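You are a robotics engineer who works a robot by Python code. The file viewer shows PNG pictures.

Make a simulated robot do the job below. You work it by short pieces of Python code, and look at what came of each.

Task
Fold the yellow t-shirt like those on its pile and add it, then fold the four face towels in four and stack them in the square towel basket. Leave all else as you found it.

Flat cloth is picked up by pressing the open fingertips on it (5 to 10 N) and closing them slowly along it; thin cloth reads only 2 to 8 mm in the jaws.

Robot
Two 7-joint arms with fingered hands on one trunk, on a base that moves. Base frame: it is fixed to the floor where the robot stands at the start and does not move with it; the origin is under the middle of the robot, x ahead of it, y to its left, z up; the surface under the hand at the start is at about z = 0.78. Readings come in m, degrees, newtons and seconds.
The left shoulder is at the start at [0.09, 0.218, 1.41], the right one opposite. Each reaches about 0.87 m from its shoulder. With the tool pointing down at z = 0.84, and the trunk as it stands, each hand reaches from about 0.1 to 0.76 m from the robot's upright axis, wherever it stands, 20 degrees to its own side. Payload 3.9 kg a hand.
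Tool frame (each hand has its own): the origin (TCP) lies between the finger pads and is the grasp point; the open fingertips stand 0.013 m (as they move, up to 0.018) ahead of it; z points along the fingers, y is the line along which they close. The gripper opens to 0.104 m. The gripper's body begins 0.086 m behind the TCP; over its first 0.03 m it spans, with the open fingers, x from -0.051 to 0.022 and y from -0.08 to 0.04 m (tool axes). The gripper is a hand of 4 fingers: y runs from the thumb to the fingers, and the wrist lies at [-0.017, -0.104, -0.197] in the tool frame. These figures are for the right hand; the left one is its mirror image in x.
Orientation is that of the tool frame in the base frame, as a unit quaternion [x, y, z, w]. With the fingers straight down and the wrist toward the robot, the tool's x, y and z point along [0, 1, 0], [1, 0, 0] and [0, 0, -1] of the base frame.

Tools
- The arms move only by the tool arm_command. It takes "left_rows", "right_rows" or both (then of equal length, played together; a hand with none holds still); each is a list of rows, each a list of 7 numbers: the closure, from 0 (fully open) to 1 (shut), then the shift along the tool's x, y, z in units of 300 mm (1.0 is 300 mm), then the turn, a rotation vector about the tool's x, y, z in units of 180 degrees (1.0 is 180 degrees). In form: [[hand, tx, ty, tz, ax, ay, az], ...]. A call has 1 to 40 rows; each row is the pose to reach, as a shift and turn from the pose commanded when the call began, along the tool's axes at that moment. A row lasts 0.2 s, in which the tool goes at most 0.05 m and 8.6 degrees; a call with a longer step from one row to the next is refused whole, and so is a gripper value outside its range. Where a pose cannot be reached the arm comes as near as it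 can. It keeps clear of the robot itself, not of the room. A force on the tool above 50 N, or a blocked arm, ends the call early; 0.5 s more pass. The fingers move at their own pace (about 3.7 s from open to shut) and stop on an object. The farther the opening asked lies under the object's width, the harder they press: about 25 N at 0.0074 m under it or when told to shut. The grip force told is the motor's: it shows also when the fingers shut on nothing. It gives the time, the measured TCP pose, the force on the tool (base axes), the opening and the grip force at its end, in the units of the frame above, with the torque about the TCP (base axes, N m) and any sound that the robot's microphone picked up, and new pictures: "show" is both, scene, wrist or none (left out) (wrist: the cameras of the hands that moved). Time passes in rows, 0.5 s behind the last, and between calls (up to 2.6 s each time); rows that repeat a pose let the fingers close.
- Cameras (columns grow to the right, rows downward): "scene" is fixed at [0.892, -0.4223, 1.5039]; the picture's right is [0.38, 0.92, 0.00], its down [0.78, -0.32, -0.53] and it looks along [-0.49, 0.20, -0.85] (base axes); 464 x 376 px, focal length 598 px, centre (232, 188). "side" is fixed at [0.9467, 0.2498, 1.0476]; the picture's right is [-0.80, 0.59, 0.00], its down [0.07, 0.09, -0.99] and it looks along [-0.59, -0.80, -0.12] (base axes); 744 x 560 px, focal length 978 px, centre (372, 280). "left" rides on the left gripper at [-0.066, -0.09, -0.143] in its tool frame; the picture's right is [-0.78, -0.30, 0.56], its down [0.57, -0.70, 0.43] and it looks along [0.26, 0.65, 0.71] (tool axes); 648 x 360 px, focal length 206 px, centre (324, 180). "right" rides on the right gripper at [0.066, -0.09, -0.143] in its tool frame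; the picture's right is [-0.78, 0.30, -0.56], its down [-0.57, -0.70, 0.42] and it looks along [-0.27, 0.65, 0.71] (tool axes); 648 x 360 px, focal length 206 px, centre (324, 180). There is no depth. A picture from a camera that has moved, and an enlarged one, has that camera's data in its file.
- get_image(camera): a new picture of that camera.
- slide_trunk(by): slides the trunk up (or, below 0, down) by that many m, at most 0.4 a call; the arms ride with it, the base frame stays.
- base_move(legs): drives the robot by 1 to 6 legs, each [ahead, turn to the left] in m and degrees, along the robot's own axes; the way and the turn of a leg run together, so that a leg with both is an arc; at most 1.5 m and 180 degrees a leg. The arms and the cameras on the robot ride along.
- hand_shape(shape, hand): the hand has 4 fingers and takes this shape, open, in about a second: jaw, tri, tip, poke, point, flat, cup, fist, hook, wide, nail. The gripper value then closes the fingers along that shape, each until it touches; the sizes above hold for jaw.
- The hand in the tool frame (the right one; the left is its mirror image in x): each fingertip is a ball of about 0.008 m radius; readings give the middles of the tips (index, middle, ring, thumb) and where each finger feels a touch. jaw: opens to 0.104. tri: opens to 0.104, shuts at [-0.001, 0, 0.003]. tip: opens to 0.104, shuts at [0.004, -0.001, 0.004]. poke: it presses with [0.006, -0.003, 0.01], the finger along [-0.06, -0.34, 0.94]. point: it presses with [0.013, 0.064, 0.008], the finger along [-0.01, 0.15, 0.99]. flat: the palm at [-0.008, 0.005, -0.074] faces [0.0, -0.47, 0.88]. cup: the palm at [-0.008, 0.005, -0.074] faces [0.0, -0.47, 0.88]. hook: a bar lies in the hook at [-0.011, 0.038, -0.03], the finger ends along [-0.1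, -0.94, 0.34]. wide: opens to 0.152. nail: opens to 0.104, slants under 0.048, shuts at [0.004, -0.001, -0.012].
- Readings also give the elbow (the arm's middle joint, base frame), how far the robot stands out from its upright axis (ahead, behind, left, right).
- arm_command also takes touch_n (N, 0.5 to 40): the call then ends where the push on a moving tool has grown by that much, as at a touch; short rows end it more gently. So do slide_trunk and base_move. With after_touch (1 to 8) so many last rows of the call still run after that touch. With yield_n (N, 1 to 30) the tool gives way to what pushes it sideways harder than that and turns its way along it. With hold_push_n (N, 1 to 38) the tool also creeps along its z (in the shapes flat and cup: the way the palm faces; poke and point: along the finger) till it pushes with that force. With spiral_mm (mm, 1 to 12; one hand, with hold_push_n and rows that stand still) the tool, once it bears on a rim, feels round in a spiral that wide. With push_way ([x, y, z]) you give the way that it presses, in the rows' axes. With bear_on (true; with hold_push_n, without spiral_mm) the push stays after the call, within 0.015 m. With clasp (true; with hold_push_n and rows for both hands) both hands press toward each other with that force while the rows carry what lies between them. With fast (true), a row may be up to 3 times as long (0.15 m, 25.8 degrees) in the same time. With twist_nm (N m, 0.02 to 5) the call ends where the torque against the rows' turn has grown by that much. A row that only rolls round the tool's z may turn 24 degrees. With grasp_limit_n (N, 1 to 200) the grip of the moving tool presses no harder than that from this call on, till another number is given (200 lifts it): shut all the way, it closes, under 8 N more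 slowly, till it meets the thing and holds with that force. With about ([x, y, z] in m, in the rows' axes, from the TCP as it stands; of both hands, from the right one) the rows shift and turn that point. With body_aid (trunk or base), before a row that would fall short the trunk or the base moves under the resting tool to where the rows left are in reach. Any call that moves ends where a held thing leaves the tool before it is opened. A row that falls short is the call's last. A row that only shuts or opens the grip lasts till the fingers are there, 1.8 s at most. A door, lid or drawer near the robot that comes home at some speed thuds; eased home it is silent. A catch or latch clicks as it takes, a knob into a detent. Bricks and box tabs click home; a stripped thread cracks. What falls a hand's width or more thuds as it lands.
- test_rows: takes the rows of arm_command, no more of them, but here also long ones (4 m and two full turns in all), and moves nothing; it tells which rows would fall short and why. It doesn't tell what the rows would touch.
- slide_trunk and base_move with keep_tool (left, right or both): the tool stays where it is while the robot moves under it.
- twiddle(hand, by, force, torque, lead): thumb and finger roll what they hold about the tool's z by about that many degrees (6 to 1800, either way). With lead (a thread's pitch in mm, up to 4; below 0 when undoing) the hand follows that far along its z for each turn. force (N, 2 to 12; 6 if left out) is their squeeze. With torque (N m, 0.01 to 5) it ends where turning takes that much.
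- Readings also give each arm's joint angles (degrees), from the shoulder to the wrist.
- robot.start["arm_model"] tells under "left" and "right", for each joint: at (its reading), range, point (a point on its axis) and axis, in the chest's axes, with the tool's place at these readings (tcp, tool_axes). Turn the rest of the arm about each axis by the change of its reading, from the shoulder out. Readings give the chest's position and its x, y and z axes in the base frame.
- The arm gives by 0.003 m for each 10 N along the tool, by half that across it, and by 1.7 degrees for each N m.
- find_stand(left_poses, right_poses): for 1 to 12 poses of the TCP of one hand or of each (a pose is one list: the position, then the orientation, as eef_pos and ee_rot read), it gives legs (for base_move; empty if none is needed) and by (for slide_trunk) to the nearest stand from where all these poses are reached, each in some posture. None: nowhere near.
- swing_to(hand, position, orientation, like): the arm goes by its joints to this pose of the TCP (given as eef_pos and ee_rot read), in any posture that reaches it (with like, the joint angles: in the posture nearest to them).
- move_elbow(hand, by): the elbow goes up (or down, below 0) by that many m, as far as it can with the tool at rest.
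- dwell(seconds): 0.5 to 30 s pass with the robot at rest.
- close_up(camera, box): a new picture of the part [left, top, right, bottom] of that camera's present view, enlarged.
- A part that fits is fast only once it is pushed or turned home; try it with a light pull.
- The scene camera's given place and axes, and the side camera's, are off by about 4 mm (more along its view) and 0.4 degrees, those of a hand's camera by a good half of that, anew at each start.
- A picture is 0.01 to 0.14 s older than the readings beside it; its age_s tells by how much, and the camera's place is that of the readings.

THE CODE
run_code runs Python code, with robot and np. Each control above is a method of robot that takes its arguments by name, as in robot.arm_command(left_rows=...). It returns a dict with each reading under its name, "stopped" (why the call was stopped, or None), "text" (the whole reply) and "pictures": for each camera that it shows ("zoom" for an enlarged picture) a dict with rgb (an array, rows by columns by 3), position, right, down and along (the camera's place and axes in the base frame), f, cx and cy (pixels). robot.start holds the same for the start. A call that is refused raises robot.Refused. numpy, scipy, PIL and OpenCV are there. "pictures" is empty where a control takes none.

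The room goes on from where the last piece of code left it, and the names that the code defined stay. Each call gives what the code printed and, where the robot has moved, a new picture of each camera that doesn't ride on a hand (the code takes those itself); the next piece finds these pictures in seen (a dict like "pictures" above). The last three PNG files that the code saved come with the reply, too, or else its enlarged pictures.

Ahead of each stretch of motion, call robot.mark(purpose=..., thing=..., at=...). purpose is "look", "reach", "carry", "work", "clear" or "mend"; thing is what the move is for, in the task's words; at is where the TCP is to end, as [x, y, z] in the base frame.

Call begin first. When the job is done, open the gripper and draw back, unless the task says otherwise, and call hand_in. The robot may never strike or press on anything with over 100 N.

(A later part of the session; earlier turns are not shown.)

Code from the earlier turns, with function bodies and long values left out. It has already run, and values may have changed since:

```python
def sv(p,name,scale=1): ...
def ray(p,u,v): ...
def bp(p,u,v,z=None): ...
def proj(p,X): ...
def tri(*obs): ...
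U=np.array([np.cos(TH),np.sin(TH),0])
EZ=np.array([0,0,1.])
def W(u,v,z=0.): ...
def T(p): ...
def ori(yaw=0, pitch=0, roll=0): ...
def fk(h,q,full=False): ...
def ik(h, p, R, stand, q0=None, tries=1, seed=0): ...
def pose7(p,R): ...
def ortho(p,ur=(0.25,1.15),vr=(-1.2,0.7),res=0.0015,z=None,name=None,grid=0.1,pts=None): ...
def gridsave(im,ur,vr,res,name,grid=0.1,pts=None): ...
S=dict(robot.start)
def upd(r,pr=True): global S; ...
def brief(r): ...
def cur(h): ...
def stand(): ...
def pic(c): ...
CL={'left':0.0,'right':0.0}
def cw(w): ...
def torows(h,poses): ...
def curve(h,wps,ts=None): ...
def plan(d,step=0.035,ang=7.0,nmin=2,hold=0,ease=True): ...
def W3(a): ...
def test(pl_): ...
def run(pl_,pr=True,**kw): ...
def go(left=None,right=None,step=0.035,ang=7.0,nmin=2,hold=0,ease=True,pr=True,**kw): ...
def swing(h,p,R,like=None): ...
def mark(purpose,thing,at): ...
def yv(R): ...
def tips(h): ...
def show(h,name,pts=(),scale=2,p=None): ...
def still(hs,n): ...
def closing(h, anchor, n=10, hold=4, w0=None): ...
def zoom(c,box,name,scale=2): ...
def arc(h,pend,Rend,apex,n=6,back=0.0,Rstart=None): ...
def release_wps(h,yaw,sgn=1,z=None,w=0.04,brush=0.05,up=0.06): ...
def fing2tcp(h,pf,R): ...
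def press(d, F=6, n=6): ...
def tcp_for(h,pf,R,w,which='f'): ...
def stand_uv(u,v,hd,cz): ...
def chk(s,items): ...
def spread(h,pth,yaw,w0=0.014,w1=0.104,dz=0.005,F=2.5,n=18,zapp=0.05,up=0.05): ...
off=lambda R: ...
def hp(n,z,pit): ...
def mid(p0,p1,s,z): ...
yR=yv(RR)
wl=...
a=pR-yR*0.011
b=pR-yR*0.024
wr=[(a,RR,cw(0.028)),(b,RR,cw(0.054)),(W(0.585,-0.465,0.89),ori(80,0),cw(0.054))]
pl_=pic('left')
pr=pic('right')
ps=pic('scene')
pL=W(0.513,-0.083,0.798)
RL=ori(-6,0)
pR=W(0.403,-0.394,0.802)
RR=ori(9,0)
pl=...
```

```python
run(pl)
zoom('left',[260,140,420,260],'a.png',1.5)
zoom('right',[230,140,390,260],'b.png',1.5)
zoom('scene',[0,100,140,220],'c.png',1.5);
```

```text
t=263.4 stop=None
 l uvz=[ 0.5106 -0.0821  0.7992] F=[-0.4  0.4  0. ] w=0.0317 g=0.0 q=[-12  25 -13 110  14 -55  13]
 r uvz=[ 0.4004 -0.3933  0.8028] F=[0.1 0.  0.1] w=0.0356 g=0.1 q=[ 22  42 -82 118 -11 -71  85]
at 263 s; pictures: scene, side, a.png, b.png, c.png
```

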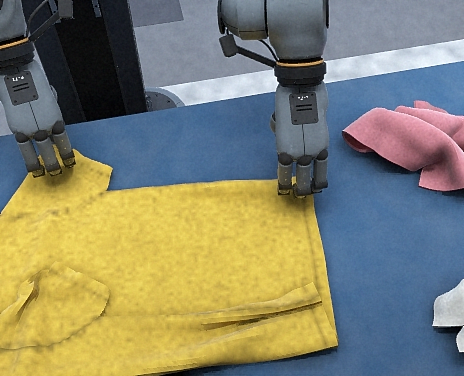

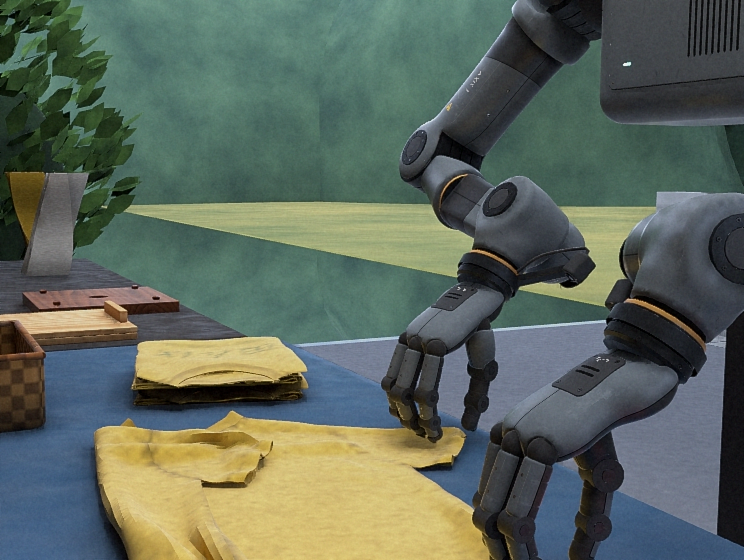

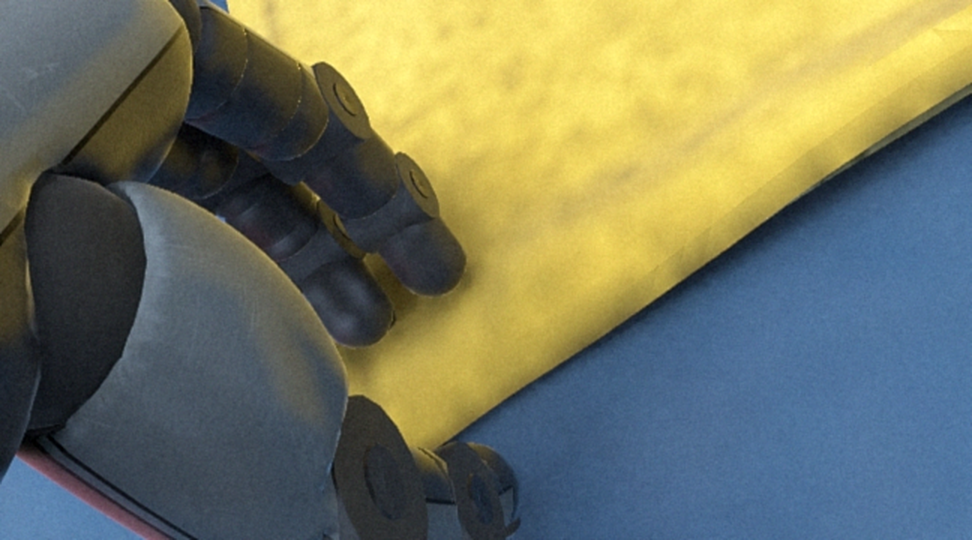

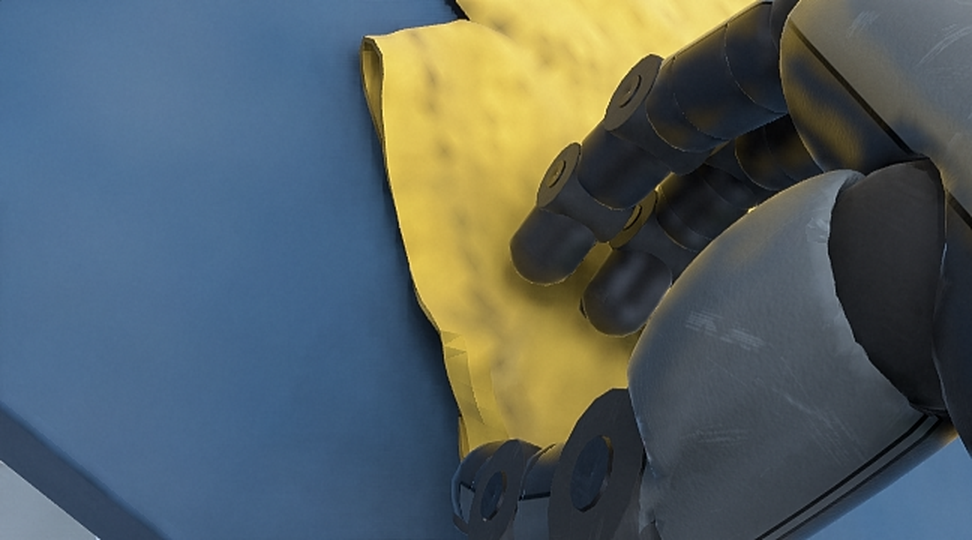

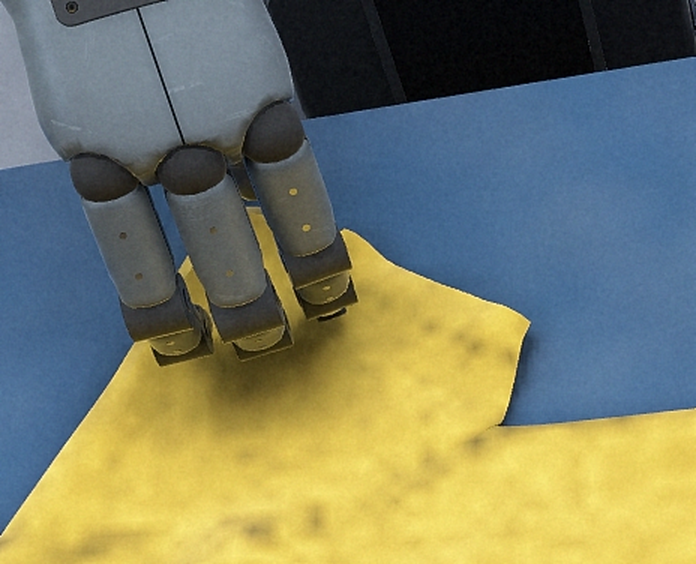

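```python
pl=plan({'left':[(W(0.5145,-0.083,0.795),RL,None)],'right':[(W(0.404,-0.393,0.799),RR,None)]},step=0.012,nmin=2,hold=5)
run(pl,hold_push_n=6)
if min(S['left_force'][2],S['right_force'][2])<3.5: run(still(['left','right'],4),hold_push_n=6)
run({'left':closing('left',1,9,3),'right':closing('right',1,9,3)},hold_push_n=6)
zoom('left',[260,140,420,260],'a.png',1.5)
zoom('right',[230,140,390,260],'b.png',1.5);
```

```text
t=265.3 stop=None
 l uvz=[ 0.5149 -0.0835  0.7918] F=[-0.8  1.3  5.7] w=0.0295 g=0.1 q=[-11  24 -13 108  13 -54  13]
 r uvz=[ 0.4044 -0.3932  0.7953] F=[-0.7 -0.5  6.5] w=0.0346 g=0.2 q=[ 22  42 -82 116 -11 -70  86]
  off left [ 0.0004 -0.0005 -0.0032] 0.7
  off right [ 0.0004 -0.0002 -0.0037] 0.6
t=268.2 stop=None
 l uvz=[ 0.528  -0.0854  0.79  ] F=[-2.   0.5  6.4] w=0.0043 g=24.9 q=[ -8  24 -14 105  14 -54  13]
 r uvz=[ 0.4192 -0.3901  0.7951] F=[-1.9 -0.2  7.2] w=0.0043 g=25.2 q=[ 24  41 -81 114  -9 -69  84]
at 268 s; pictures: scene, side, a.png, b.png
```

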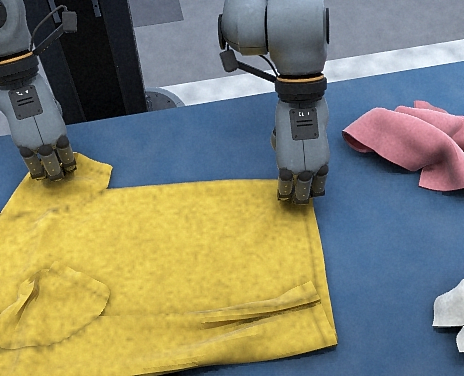

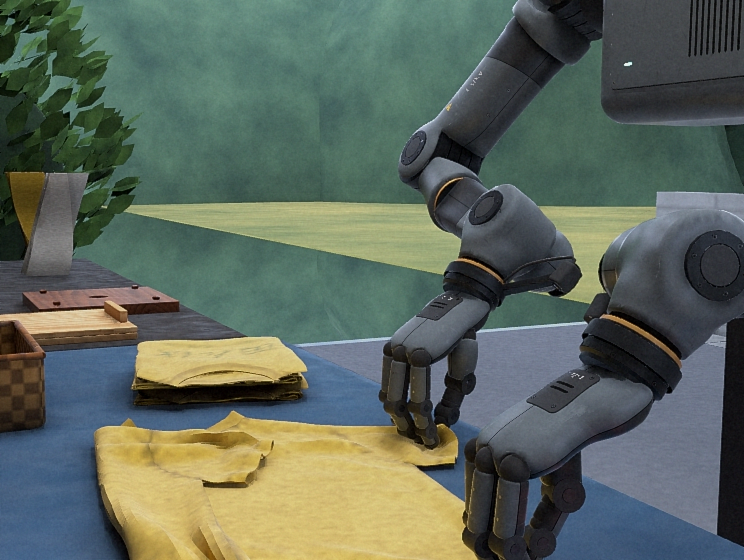

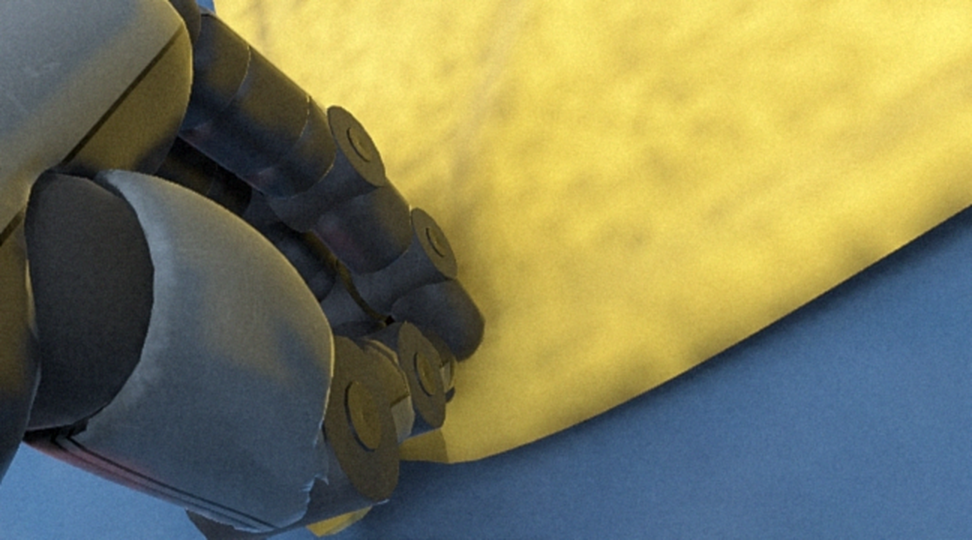

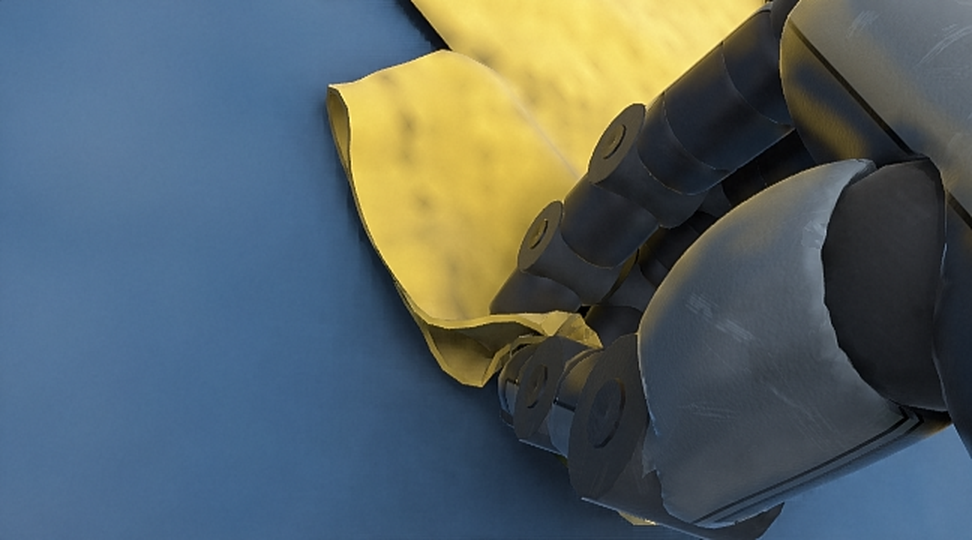

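```python
zoom('left',[295,190,365,250],'a.png',1.7)
zoom('scene',[255,160,345,230],'b.png',2)
print(S['left_fingertips'],[k for k in S if 'touch' in k or 'feel' in k],[S[k] for k in S if 'touch' in k])
```

```text
[[-0.0067, 0.0071, 0.0024], [0.0107, 0.0057, 0.0019], [0.0301, 0.0049, 0.0001], [0.0006, 0.0016, -0.0025]] ['left_touch', 'right_touch'] [[[-0.0122, 0.0109, 0.0131], None, None, None], [None, None, None, [0.0038, -0.035, 0.0129]]]
at 268 s; pictures: a.png, b.png
```

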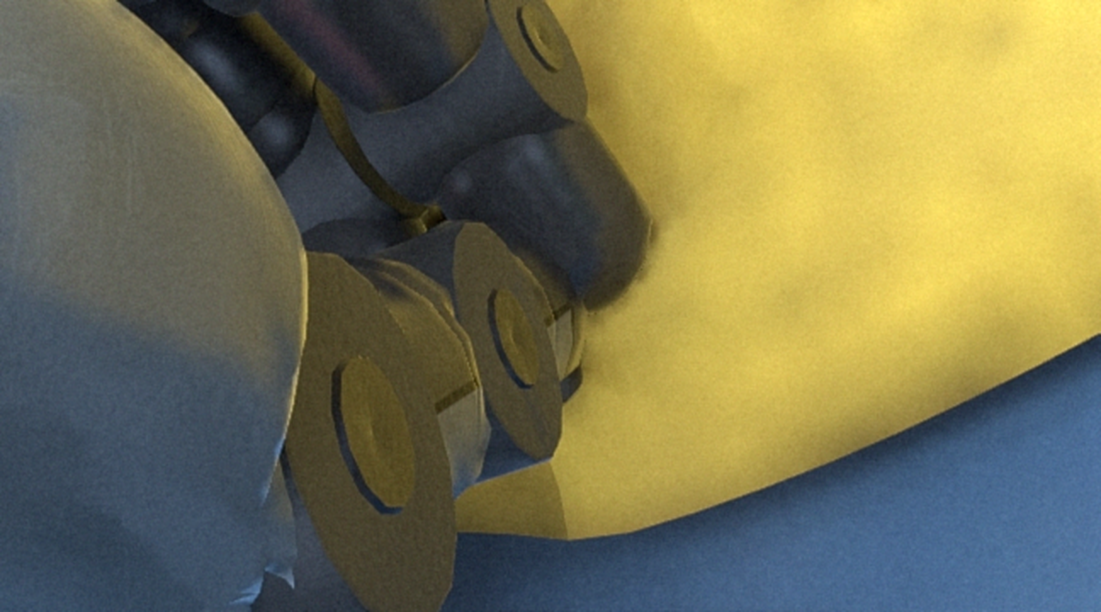

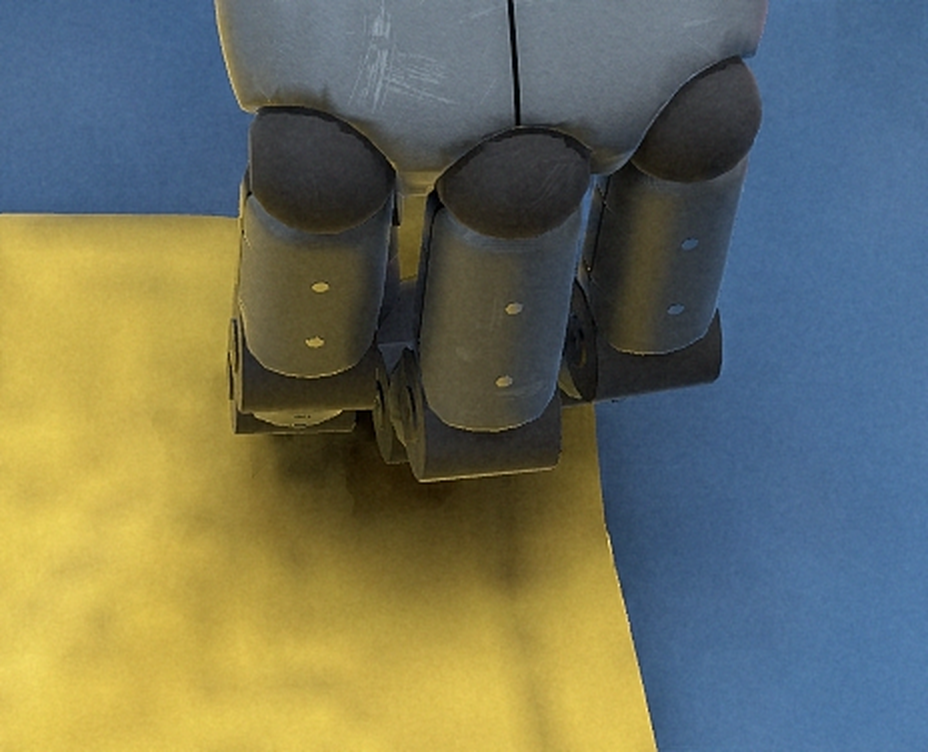

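```python
pL,RL=cur('left');pR,RR=cur('right')
mark('work','yellow t-shirt',W(0.616,-0.095,0.81))
go(left=[(pL+0.02*EZ+0.004*U,RL,None)],right=[(pR+0.04*EZ+0.008*U,RR,None)],step=0.015)
zoom('left',[260,140,420,260],'a.png',1.5)
print(S['left_fingertips'])
```

```text
t=269.6 stop=stopped in row 4 (left hand): the held thing left the tool; the commanded pose is now the measured one
 l uvz=[ 0.5324 -0.0849  0.8064] F=[-0.2  0.4  0.1] w=0.0000 g=24.9 q=[ -8  25 -13 107  14 -57  13]
 r uvz=[ 0.4281 -0.3905  0.8309] F=[0.  0.1 0.1] w=0.0007 g=25.0 q=[ 25  42 -78 119  -5 -73  81]
  off left [ 0.0005  0.0005 -0.0036] 0.3
  off right [ 0.0009 -0.0004 -0.0042] 0.4
[[-0.0067, 0.0084, 0.0034], [0.0119, 0.0049, 0.0034], [0.0297, 0.0026, -0.0006], [0.0012, 0.0026, -0.0021]]
at 270 s; pictures: scene, side, a.png
```

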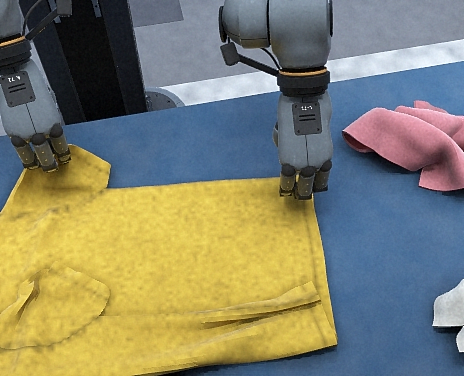

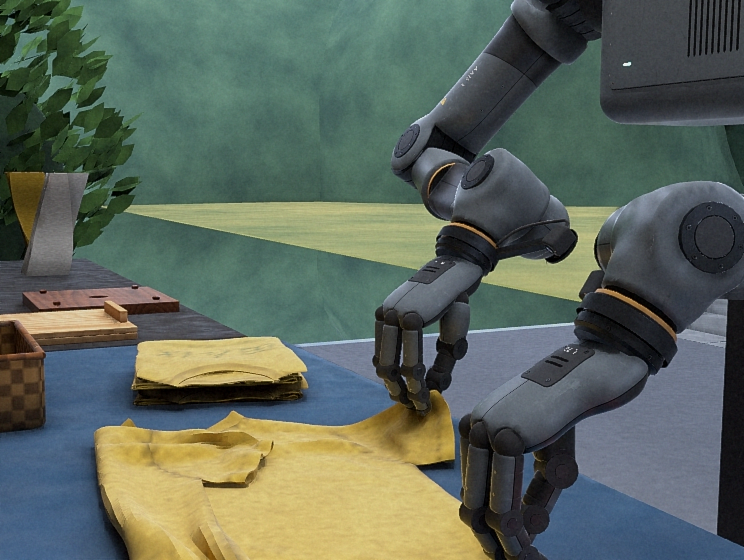

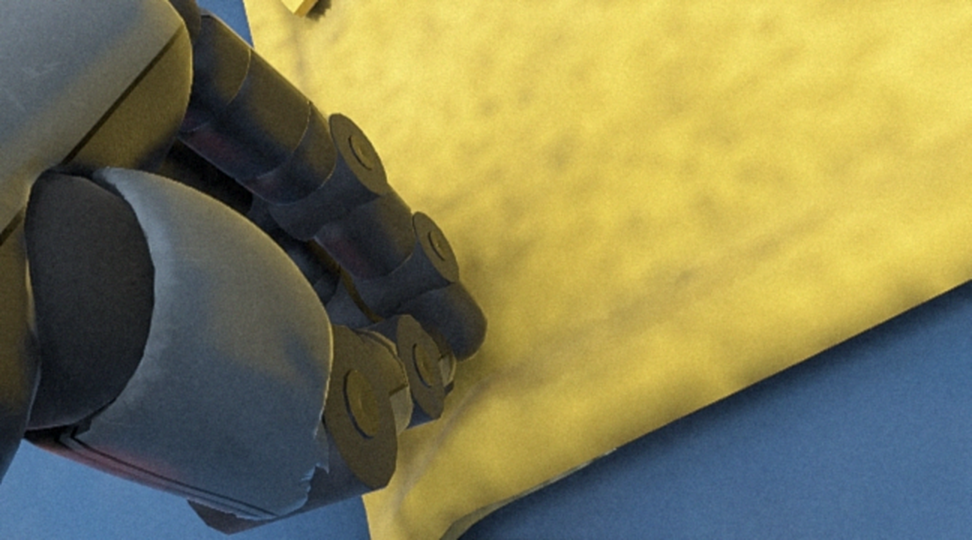

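```python
pl_=pic('left')
ortho(pl_,(0.46,0.62),(-0.2,-0.02),0.00025,0.782,'a.png',0.01)
ps=zoom('scene',[255,160,345,230],'c.png',2)
ortho(ps,(0.46,0.62),(-0.2,-0.02),0.00025,0.782,'b.png',0.01);
```

```text
at 270 s; pictures: a.png, c.png, b.png
```

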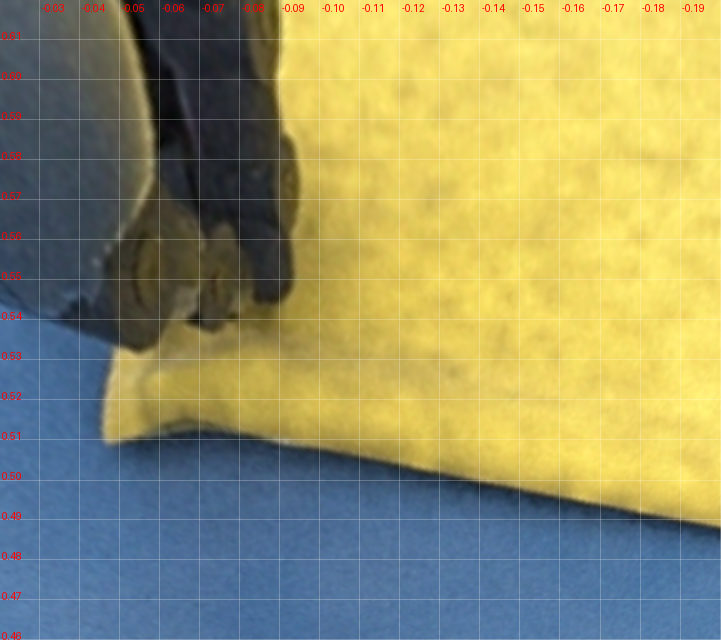

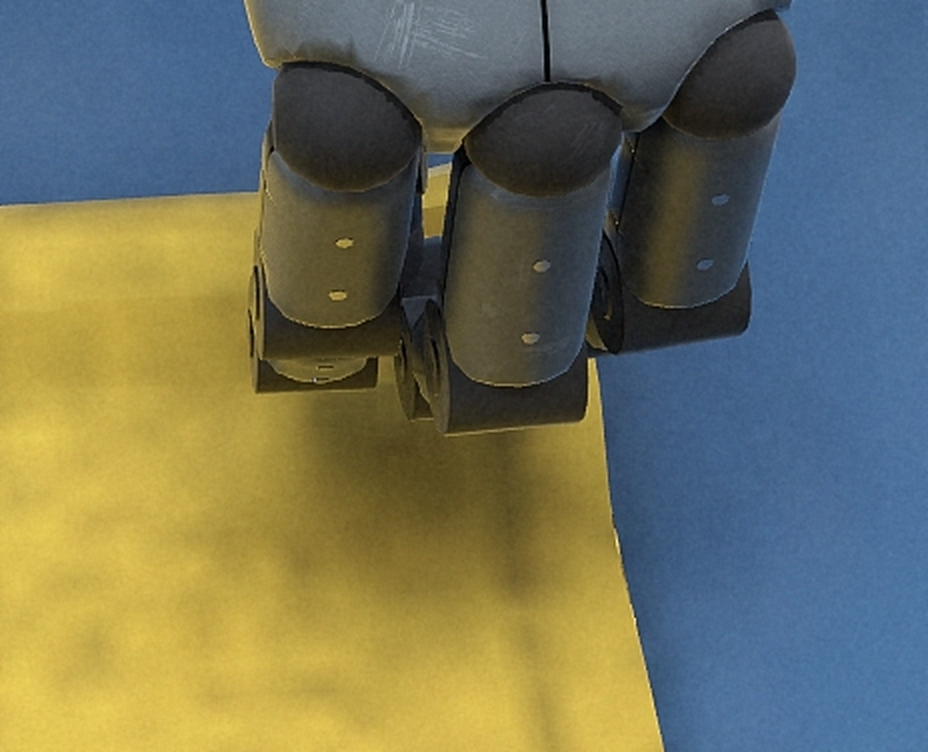

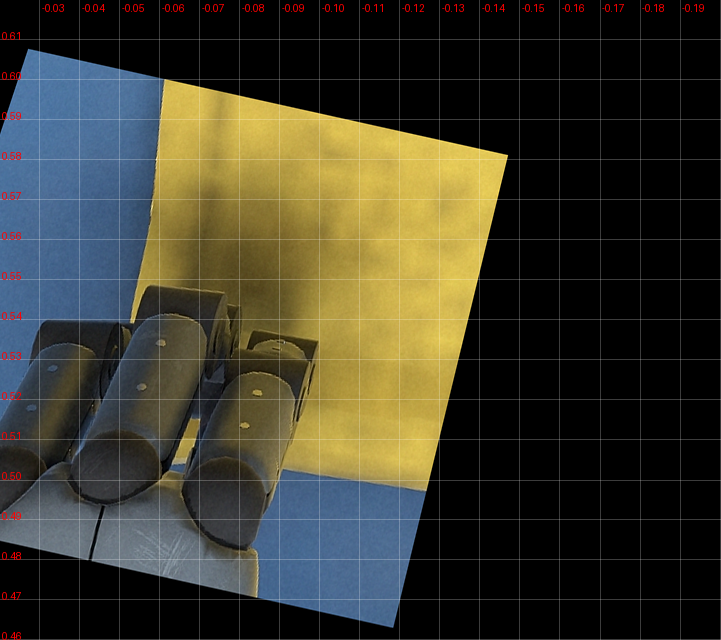

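```python
RL=ori(-7,2)
p=W(0.533,-0.092,0.797)
mark('mend','yellow t-shirt',p)
CL['left']=1.0;CL['right']=1.0
go(left=[(W(0.533,-0.090,0.807),RL,cw(0.034)),(p,RL,cw(0.034))],step=0.02,nmin=8,pr=False)
run(still(['left'],6),hold_push_n=6.5)
if S['left_force'][2]<3.5: run(still(['left'],4),hold_push_n=6.5)
print(np.round([T(t) for t in tips('left')],3))
run({'left':closing('left',0.6,10,3)},hold_push_n=6.5)
zoom('left',[260,140,420,260],'a.png',1.5)
print(S['left_fingertips'])
```

```text
t=272.9 stop=None
 l uvz=[ 0.5333 -0.0927  0.7918] F=[-1.1  0.8  6.3] w=0.0338 g=0.1 q=[ -8  24 -14 105  13 -53  13]
 r uvz=[ 0.4274 -0.3911  0.8309] F=[0.1 0.1 0.1] w=0.0000 g=25.2 q=[ 25  42 -78 119  -5 -73  81]
  off left [ 0.0003 -0.0002 -0.0054] 0.1
[[ 0.556 -0.104  0.789]
 [ 0.559 -0.085  0.789]
 [ 0.562 -0.064  0.793]
 [ 0.507 -0.09   0.789]]
t=276.8 stop=None
 l uvz=[ 0.5427 -0.0936  0.7906] F=[-1.3  1.1  7.8] w=0.0076 g=24.7 q=[ -7  23 -14 103  13 -52  13]
 r uvz=[ 0.4273 -0.391   0.8313] F=[0.1 0.  0.2] w=0.0000 g=25.0 q=[ 25  42 -78 119  -5 -73  81]
[[-0.0085, 0.0104, 0.0039], [0.0104, 0.0101, 0.0034], [0.0305, 0.0083, 0.0002], [-0.0015, -0.004, -0.0003]]
at 277 s; pictures: scene, side, a.png
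```

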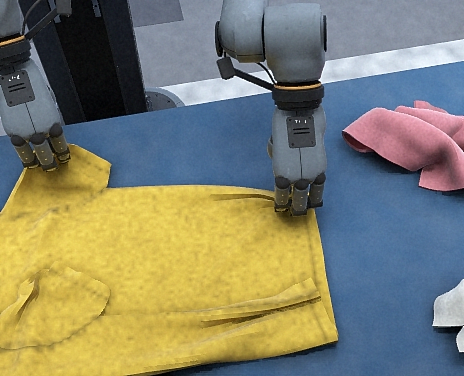

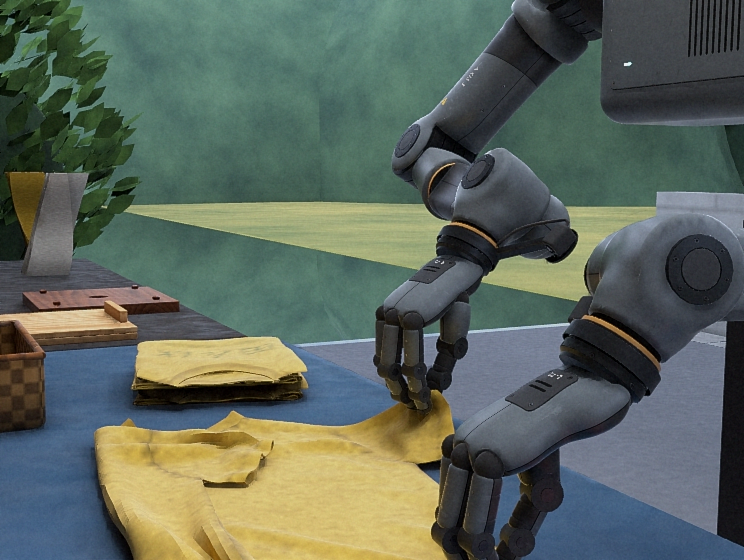

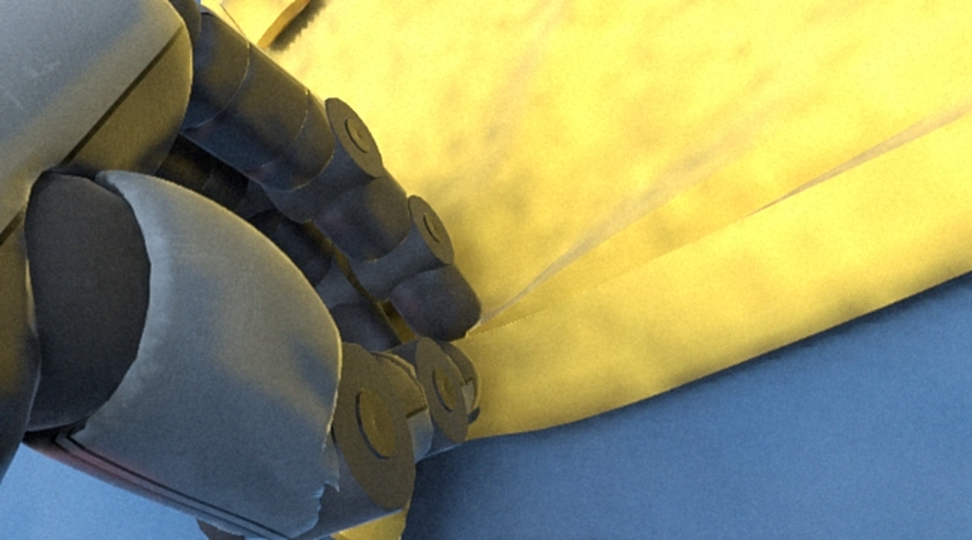

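```python
eL=W(0.606,-0.100,0.812); eR=W(0.678,-0.424,0.822)
mark('work','yellow t-shirt',eL)
wl=arc('left',eL,ori(-6,-18),0.028)
wr=[(W(0.445,-0.393,0.868),ori(6,-3),None),(W(0.485,-0.398,0.897),ori(2,-6),None),(W(0.545,-0.406,0.908),ori(-3,-10),None),(W(0.605,-0.414,0.896),ori(-8,-13),None),(W(0.652,-0.42,0.865),ori(-12,-16),None),(eR,ori(-15,-18),None)]
pl=plan({'left':wl,'right':wr},step=0.024)
t=test(pl);print(len(pl['left']),t[:200])
if t.startswith('every'):
    run(pl)
    pl_=pic('left');pr=pic('right');ps=pic('scene')
    ortho(ps,(0.4,0.85),(-0.55,0.05),0.0007,0.787,'a.png',0.05)
    sv(pl_,'b.png',2);sv(pr,'c.png',2)
```

```text
15 every row is in reach
left fingertips at the last pose, as now bent (base frame): [[0.586, -0.214, 0.801], [0.591, -0.196, 0.802], [0.595, -0.177, 0.805], [0.575, -0.203, 0.809]]
right fingertips at t
t=280.4 stop=None
 l uvz=[ 0.6053 -0.0998  0.8081] F=[-0.4  0.1  0.2] w=0.0018 g=24.6 q=[ 19  24 -17  83  24 -76  13]
 r uvz=[ 0.6788 -0.4234  0.8219] F=[-0.2  0.4  0.3] w=0.0000 g=24.7 q=[ 52  16 -60  56  37 -69  65]
  off left [-0.0007  0.0002 -0.0039] 0.3
at 280 s; pictures: scene, side, a.png, b.png, c.png
```

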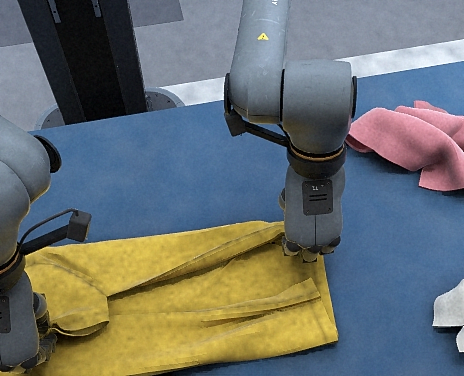

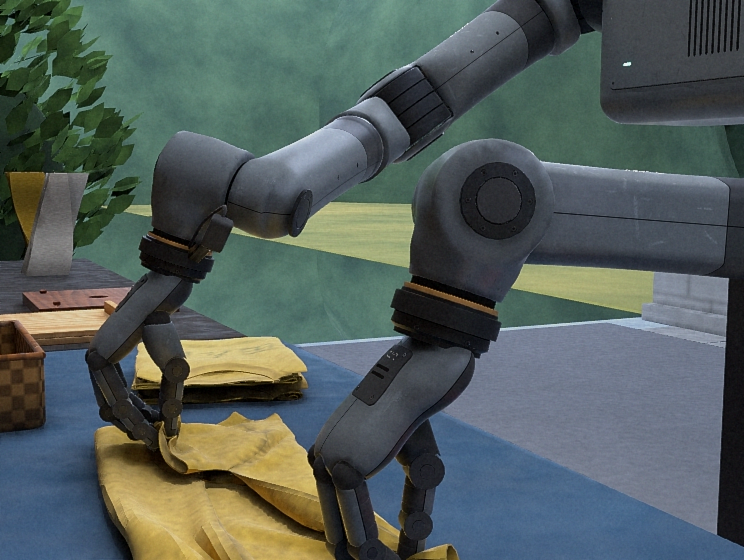

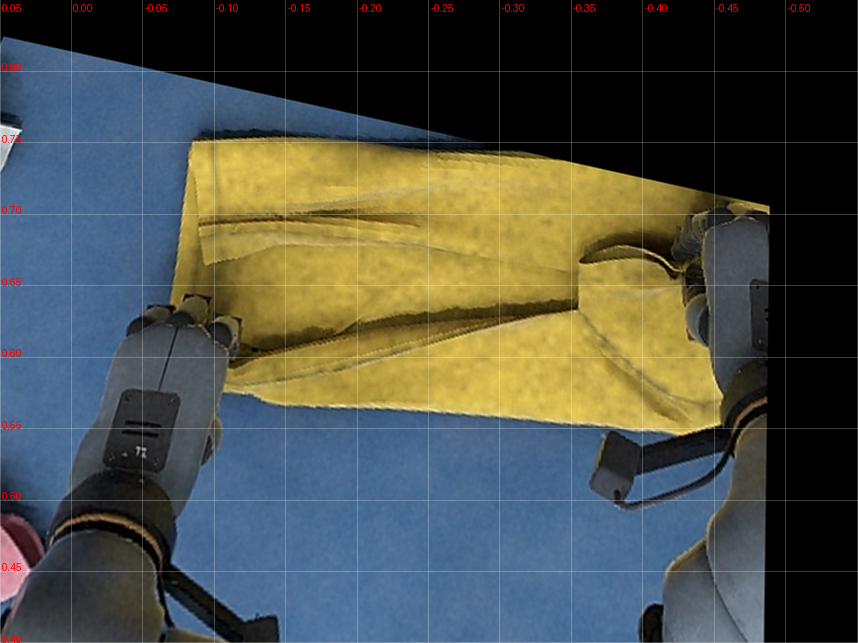

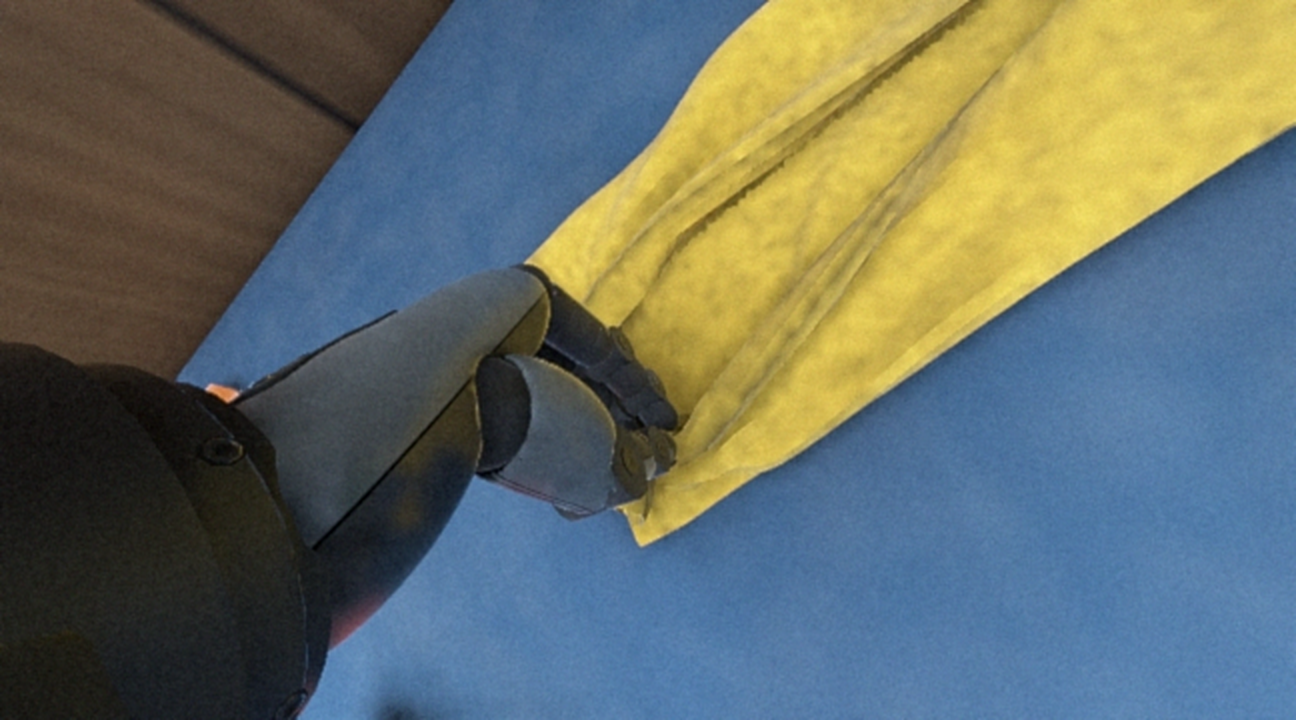

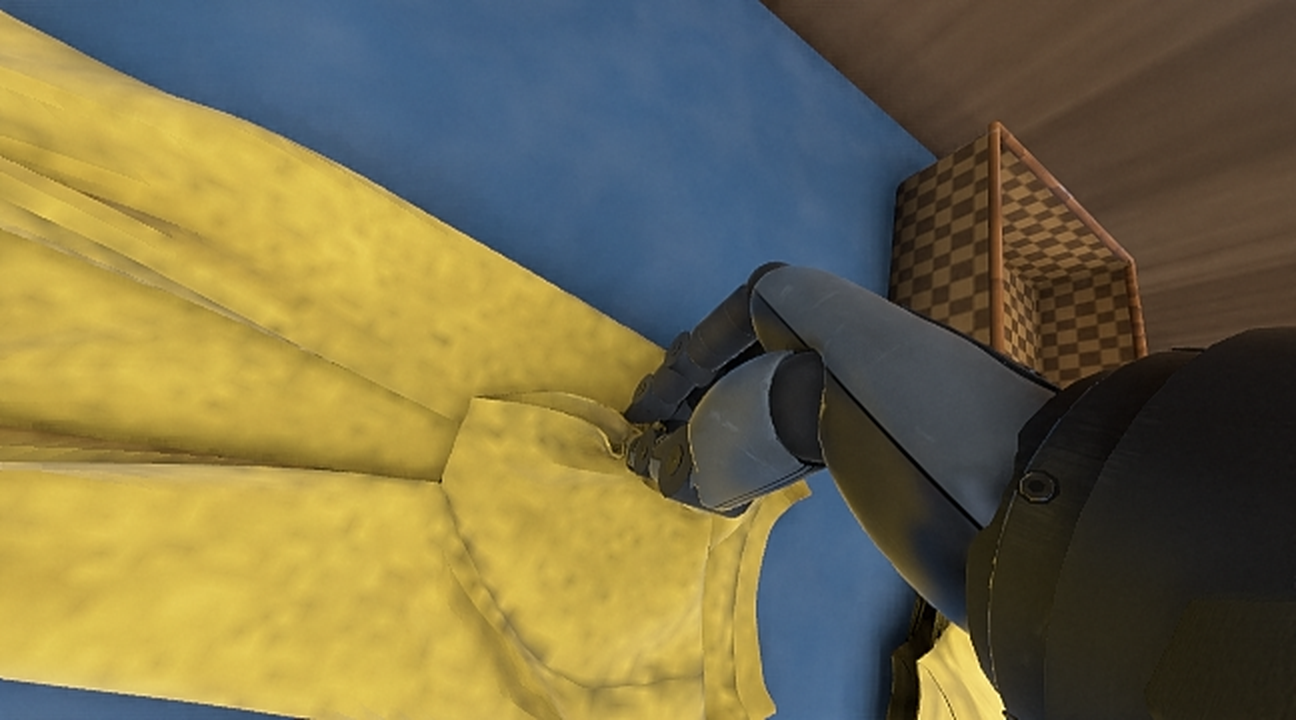

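```python
wl=[(W(0.590,-0.096,0.810),ori(-6,2),cw(0.034)),(W(0.588,-0.094,0.803),ori(-6,10),cw(0.036)),(W(0.665,-0.100,0.8015),ori(-6,10),None)]
wr=[(W(0.688,-0.426,0.817),ori(-12,-8),cw(0.028)),(W(0.70,-0.428,0.813),ori(-10,0),cw(0.032)),(W(0.745,-0.436,0.812),ori(-6,6),None)]
mark('work','yellow t-shirt',wl[-1][0])
pl=plan({'left':wl,'right':wr},step=0.009,ang=3.5)
t=test(pl);print(len(pl['left']),t[:200])
if t.startswith('every'):
    run(pl)
    mark('clear','yellow t-shirt',W(0.66,-0.16,0.90))
    go(left=[(W(0.675,-0.11,0.84),ori(-8,5),None),(W(0.66,-0.19,0.92),ori(-25,0),None)],right=[(W(0.745,-0.44,0.85),ori(-4,5),None),(W(0.66,-0.50,0.92),ori(20,0),None)],step=0.03)
    pl_=pic('left');pr=pic('right');ps=pic('scene')
    ortho(ps,(0.4,0.85),(-0.6,0.05),0.0007,0.787,'a.png',0.05)
    sv(pl_,'b.png',2);sv(pr,'c.png',2)
```

```text
24 every row is in reach
left fingertips at the last pose, as now bent (base frame): [[0.648, -0.225, 0.799], [0.649, -0.206, 0.8], [0.651, -0.187, 0.802], [0.635, -0.214, 0.8]]
right fingertips at the l
t=285.8 stop=None
 l uvz=[ 0.6655 -0.1001  0.8015] F=[-0.4  0.3  0.2] w=0.0353 g=0.0 q=[ 11  20 -14  82  13 -42  13]
 r uvz=[ 0.7453 -0.437   0.8114] F=[-0.1  0.   0.2] w=0.0310 g=0.0 q=[ 51  17 -68  50  14 -46  75]
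t=287.6 stop=None
 l uvz=[ 0.6598 -0.1902  0.9197] F=[0.  0.3 0.3] w=0.0353 g=0.0 q=[ 23  25 -20  95  30 -70   4]
 r uvz=[ 0.6594 -0.5003  0.9196] F=[0.1 0.  0.2] w=0.0313 g=0.1 q=[ 47  52 -63  98  41 -50  44]
at 288 s; pictures: scene, side, a.png, b.png, c.png
```

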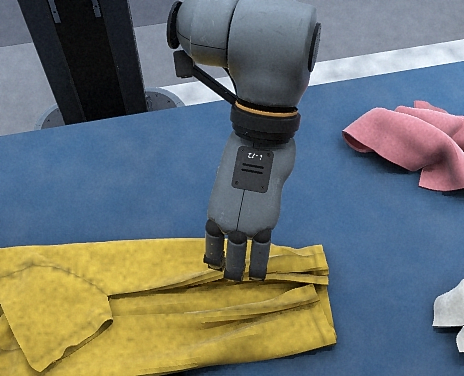

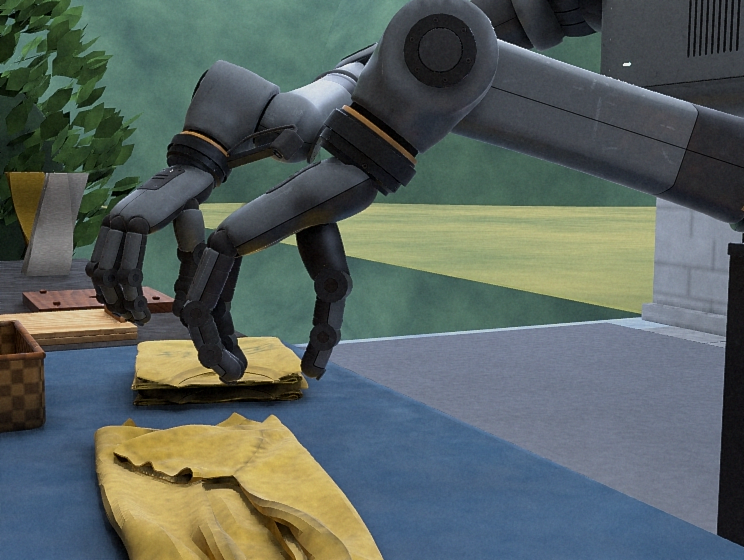

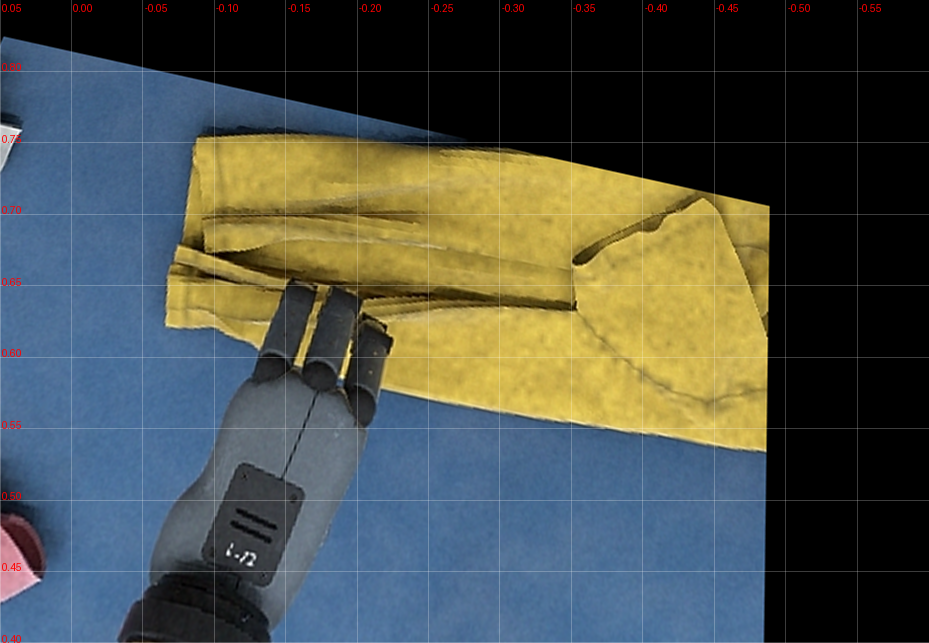

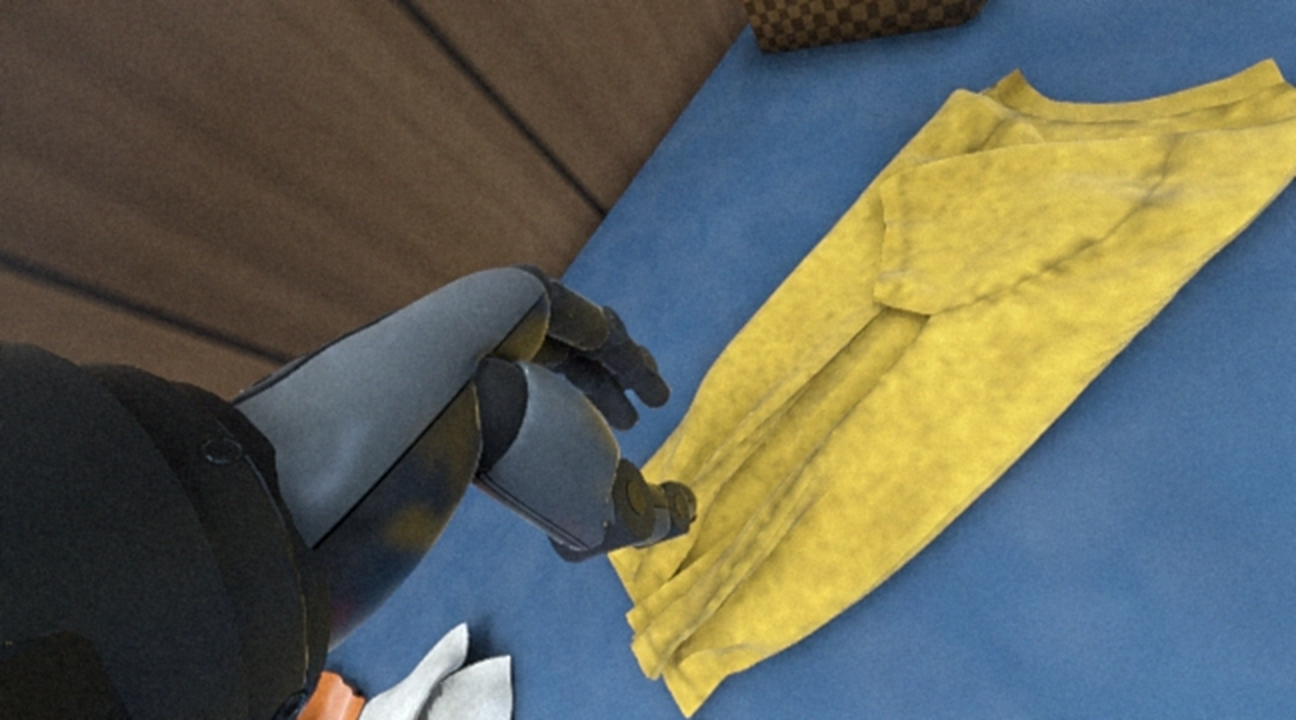

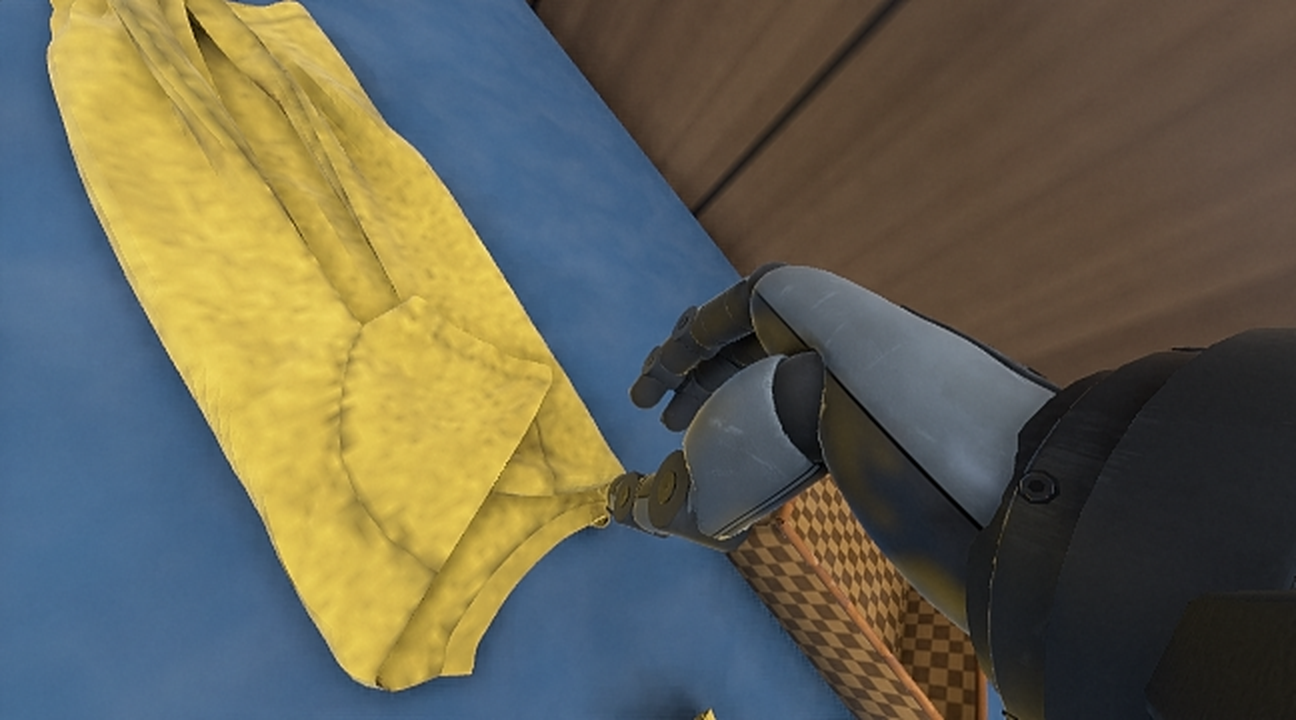

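```python
zoom('scene',[240,225,350,355],'a.png',2)
zoom('left',[280,220,440,360],'b.png',1.8)
zoom('right',[0,0,190,110],'c.png',1.8);
```

```text
at 288 s; pictures: a.png, b.png, c.png
```

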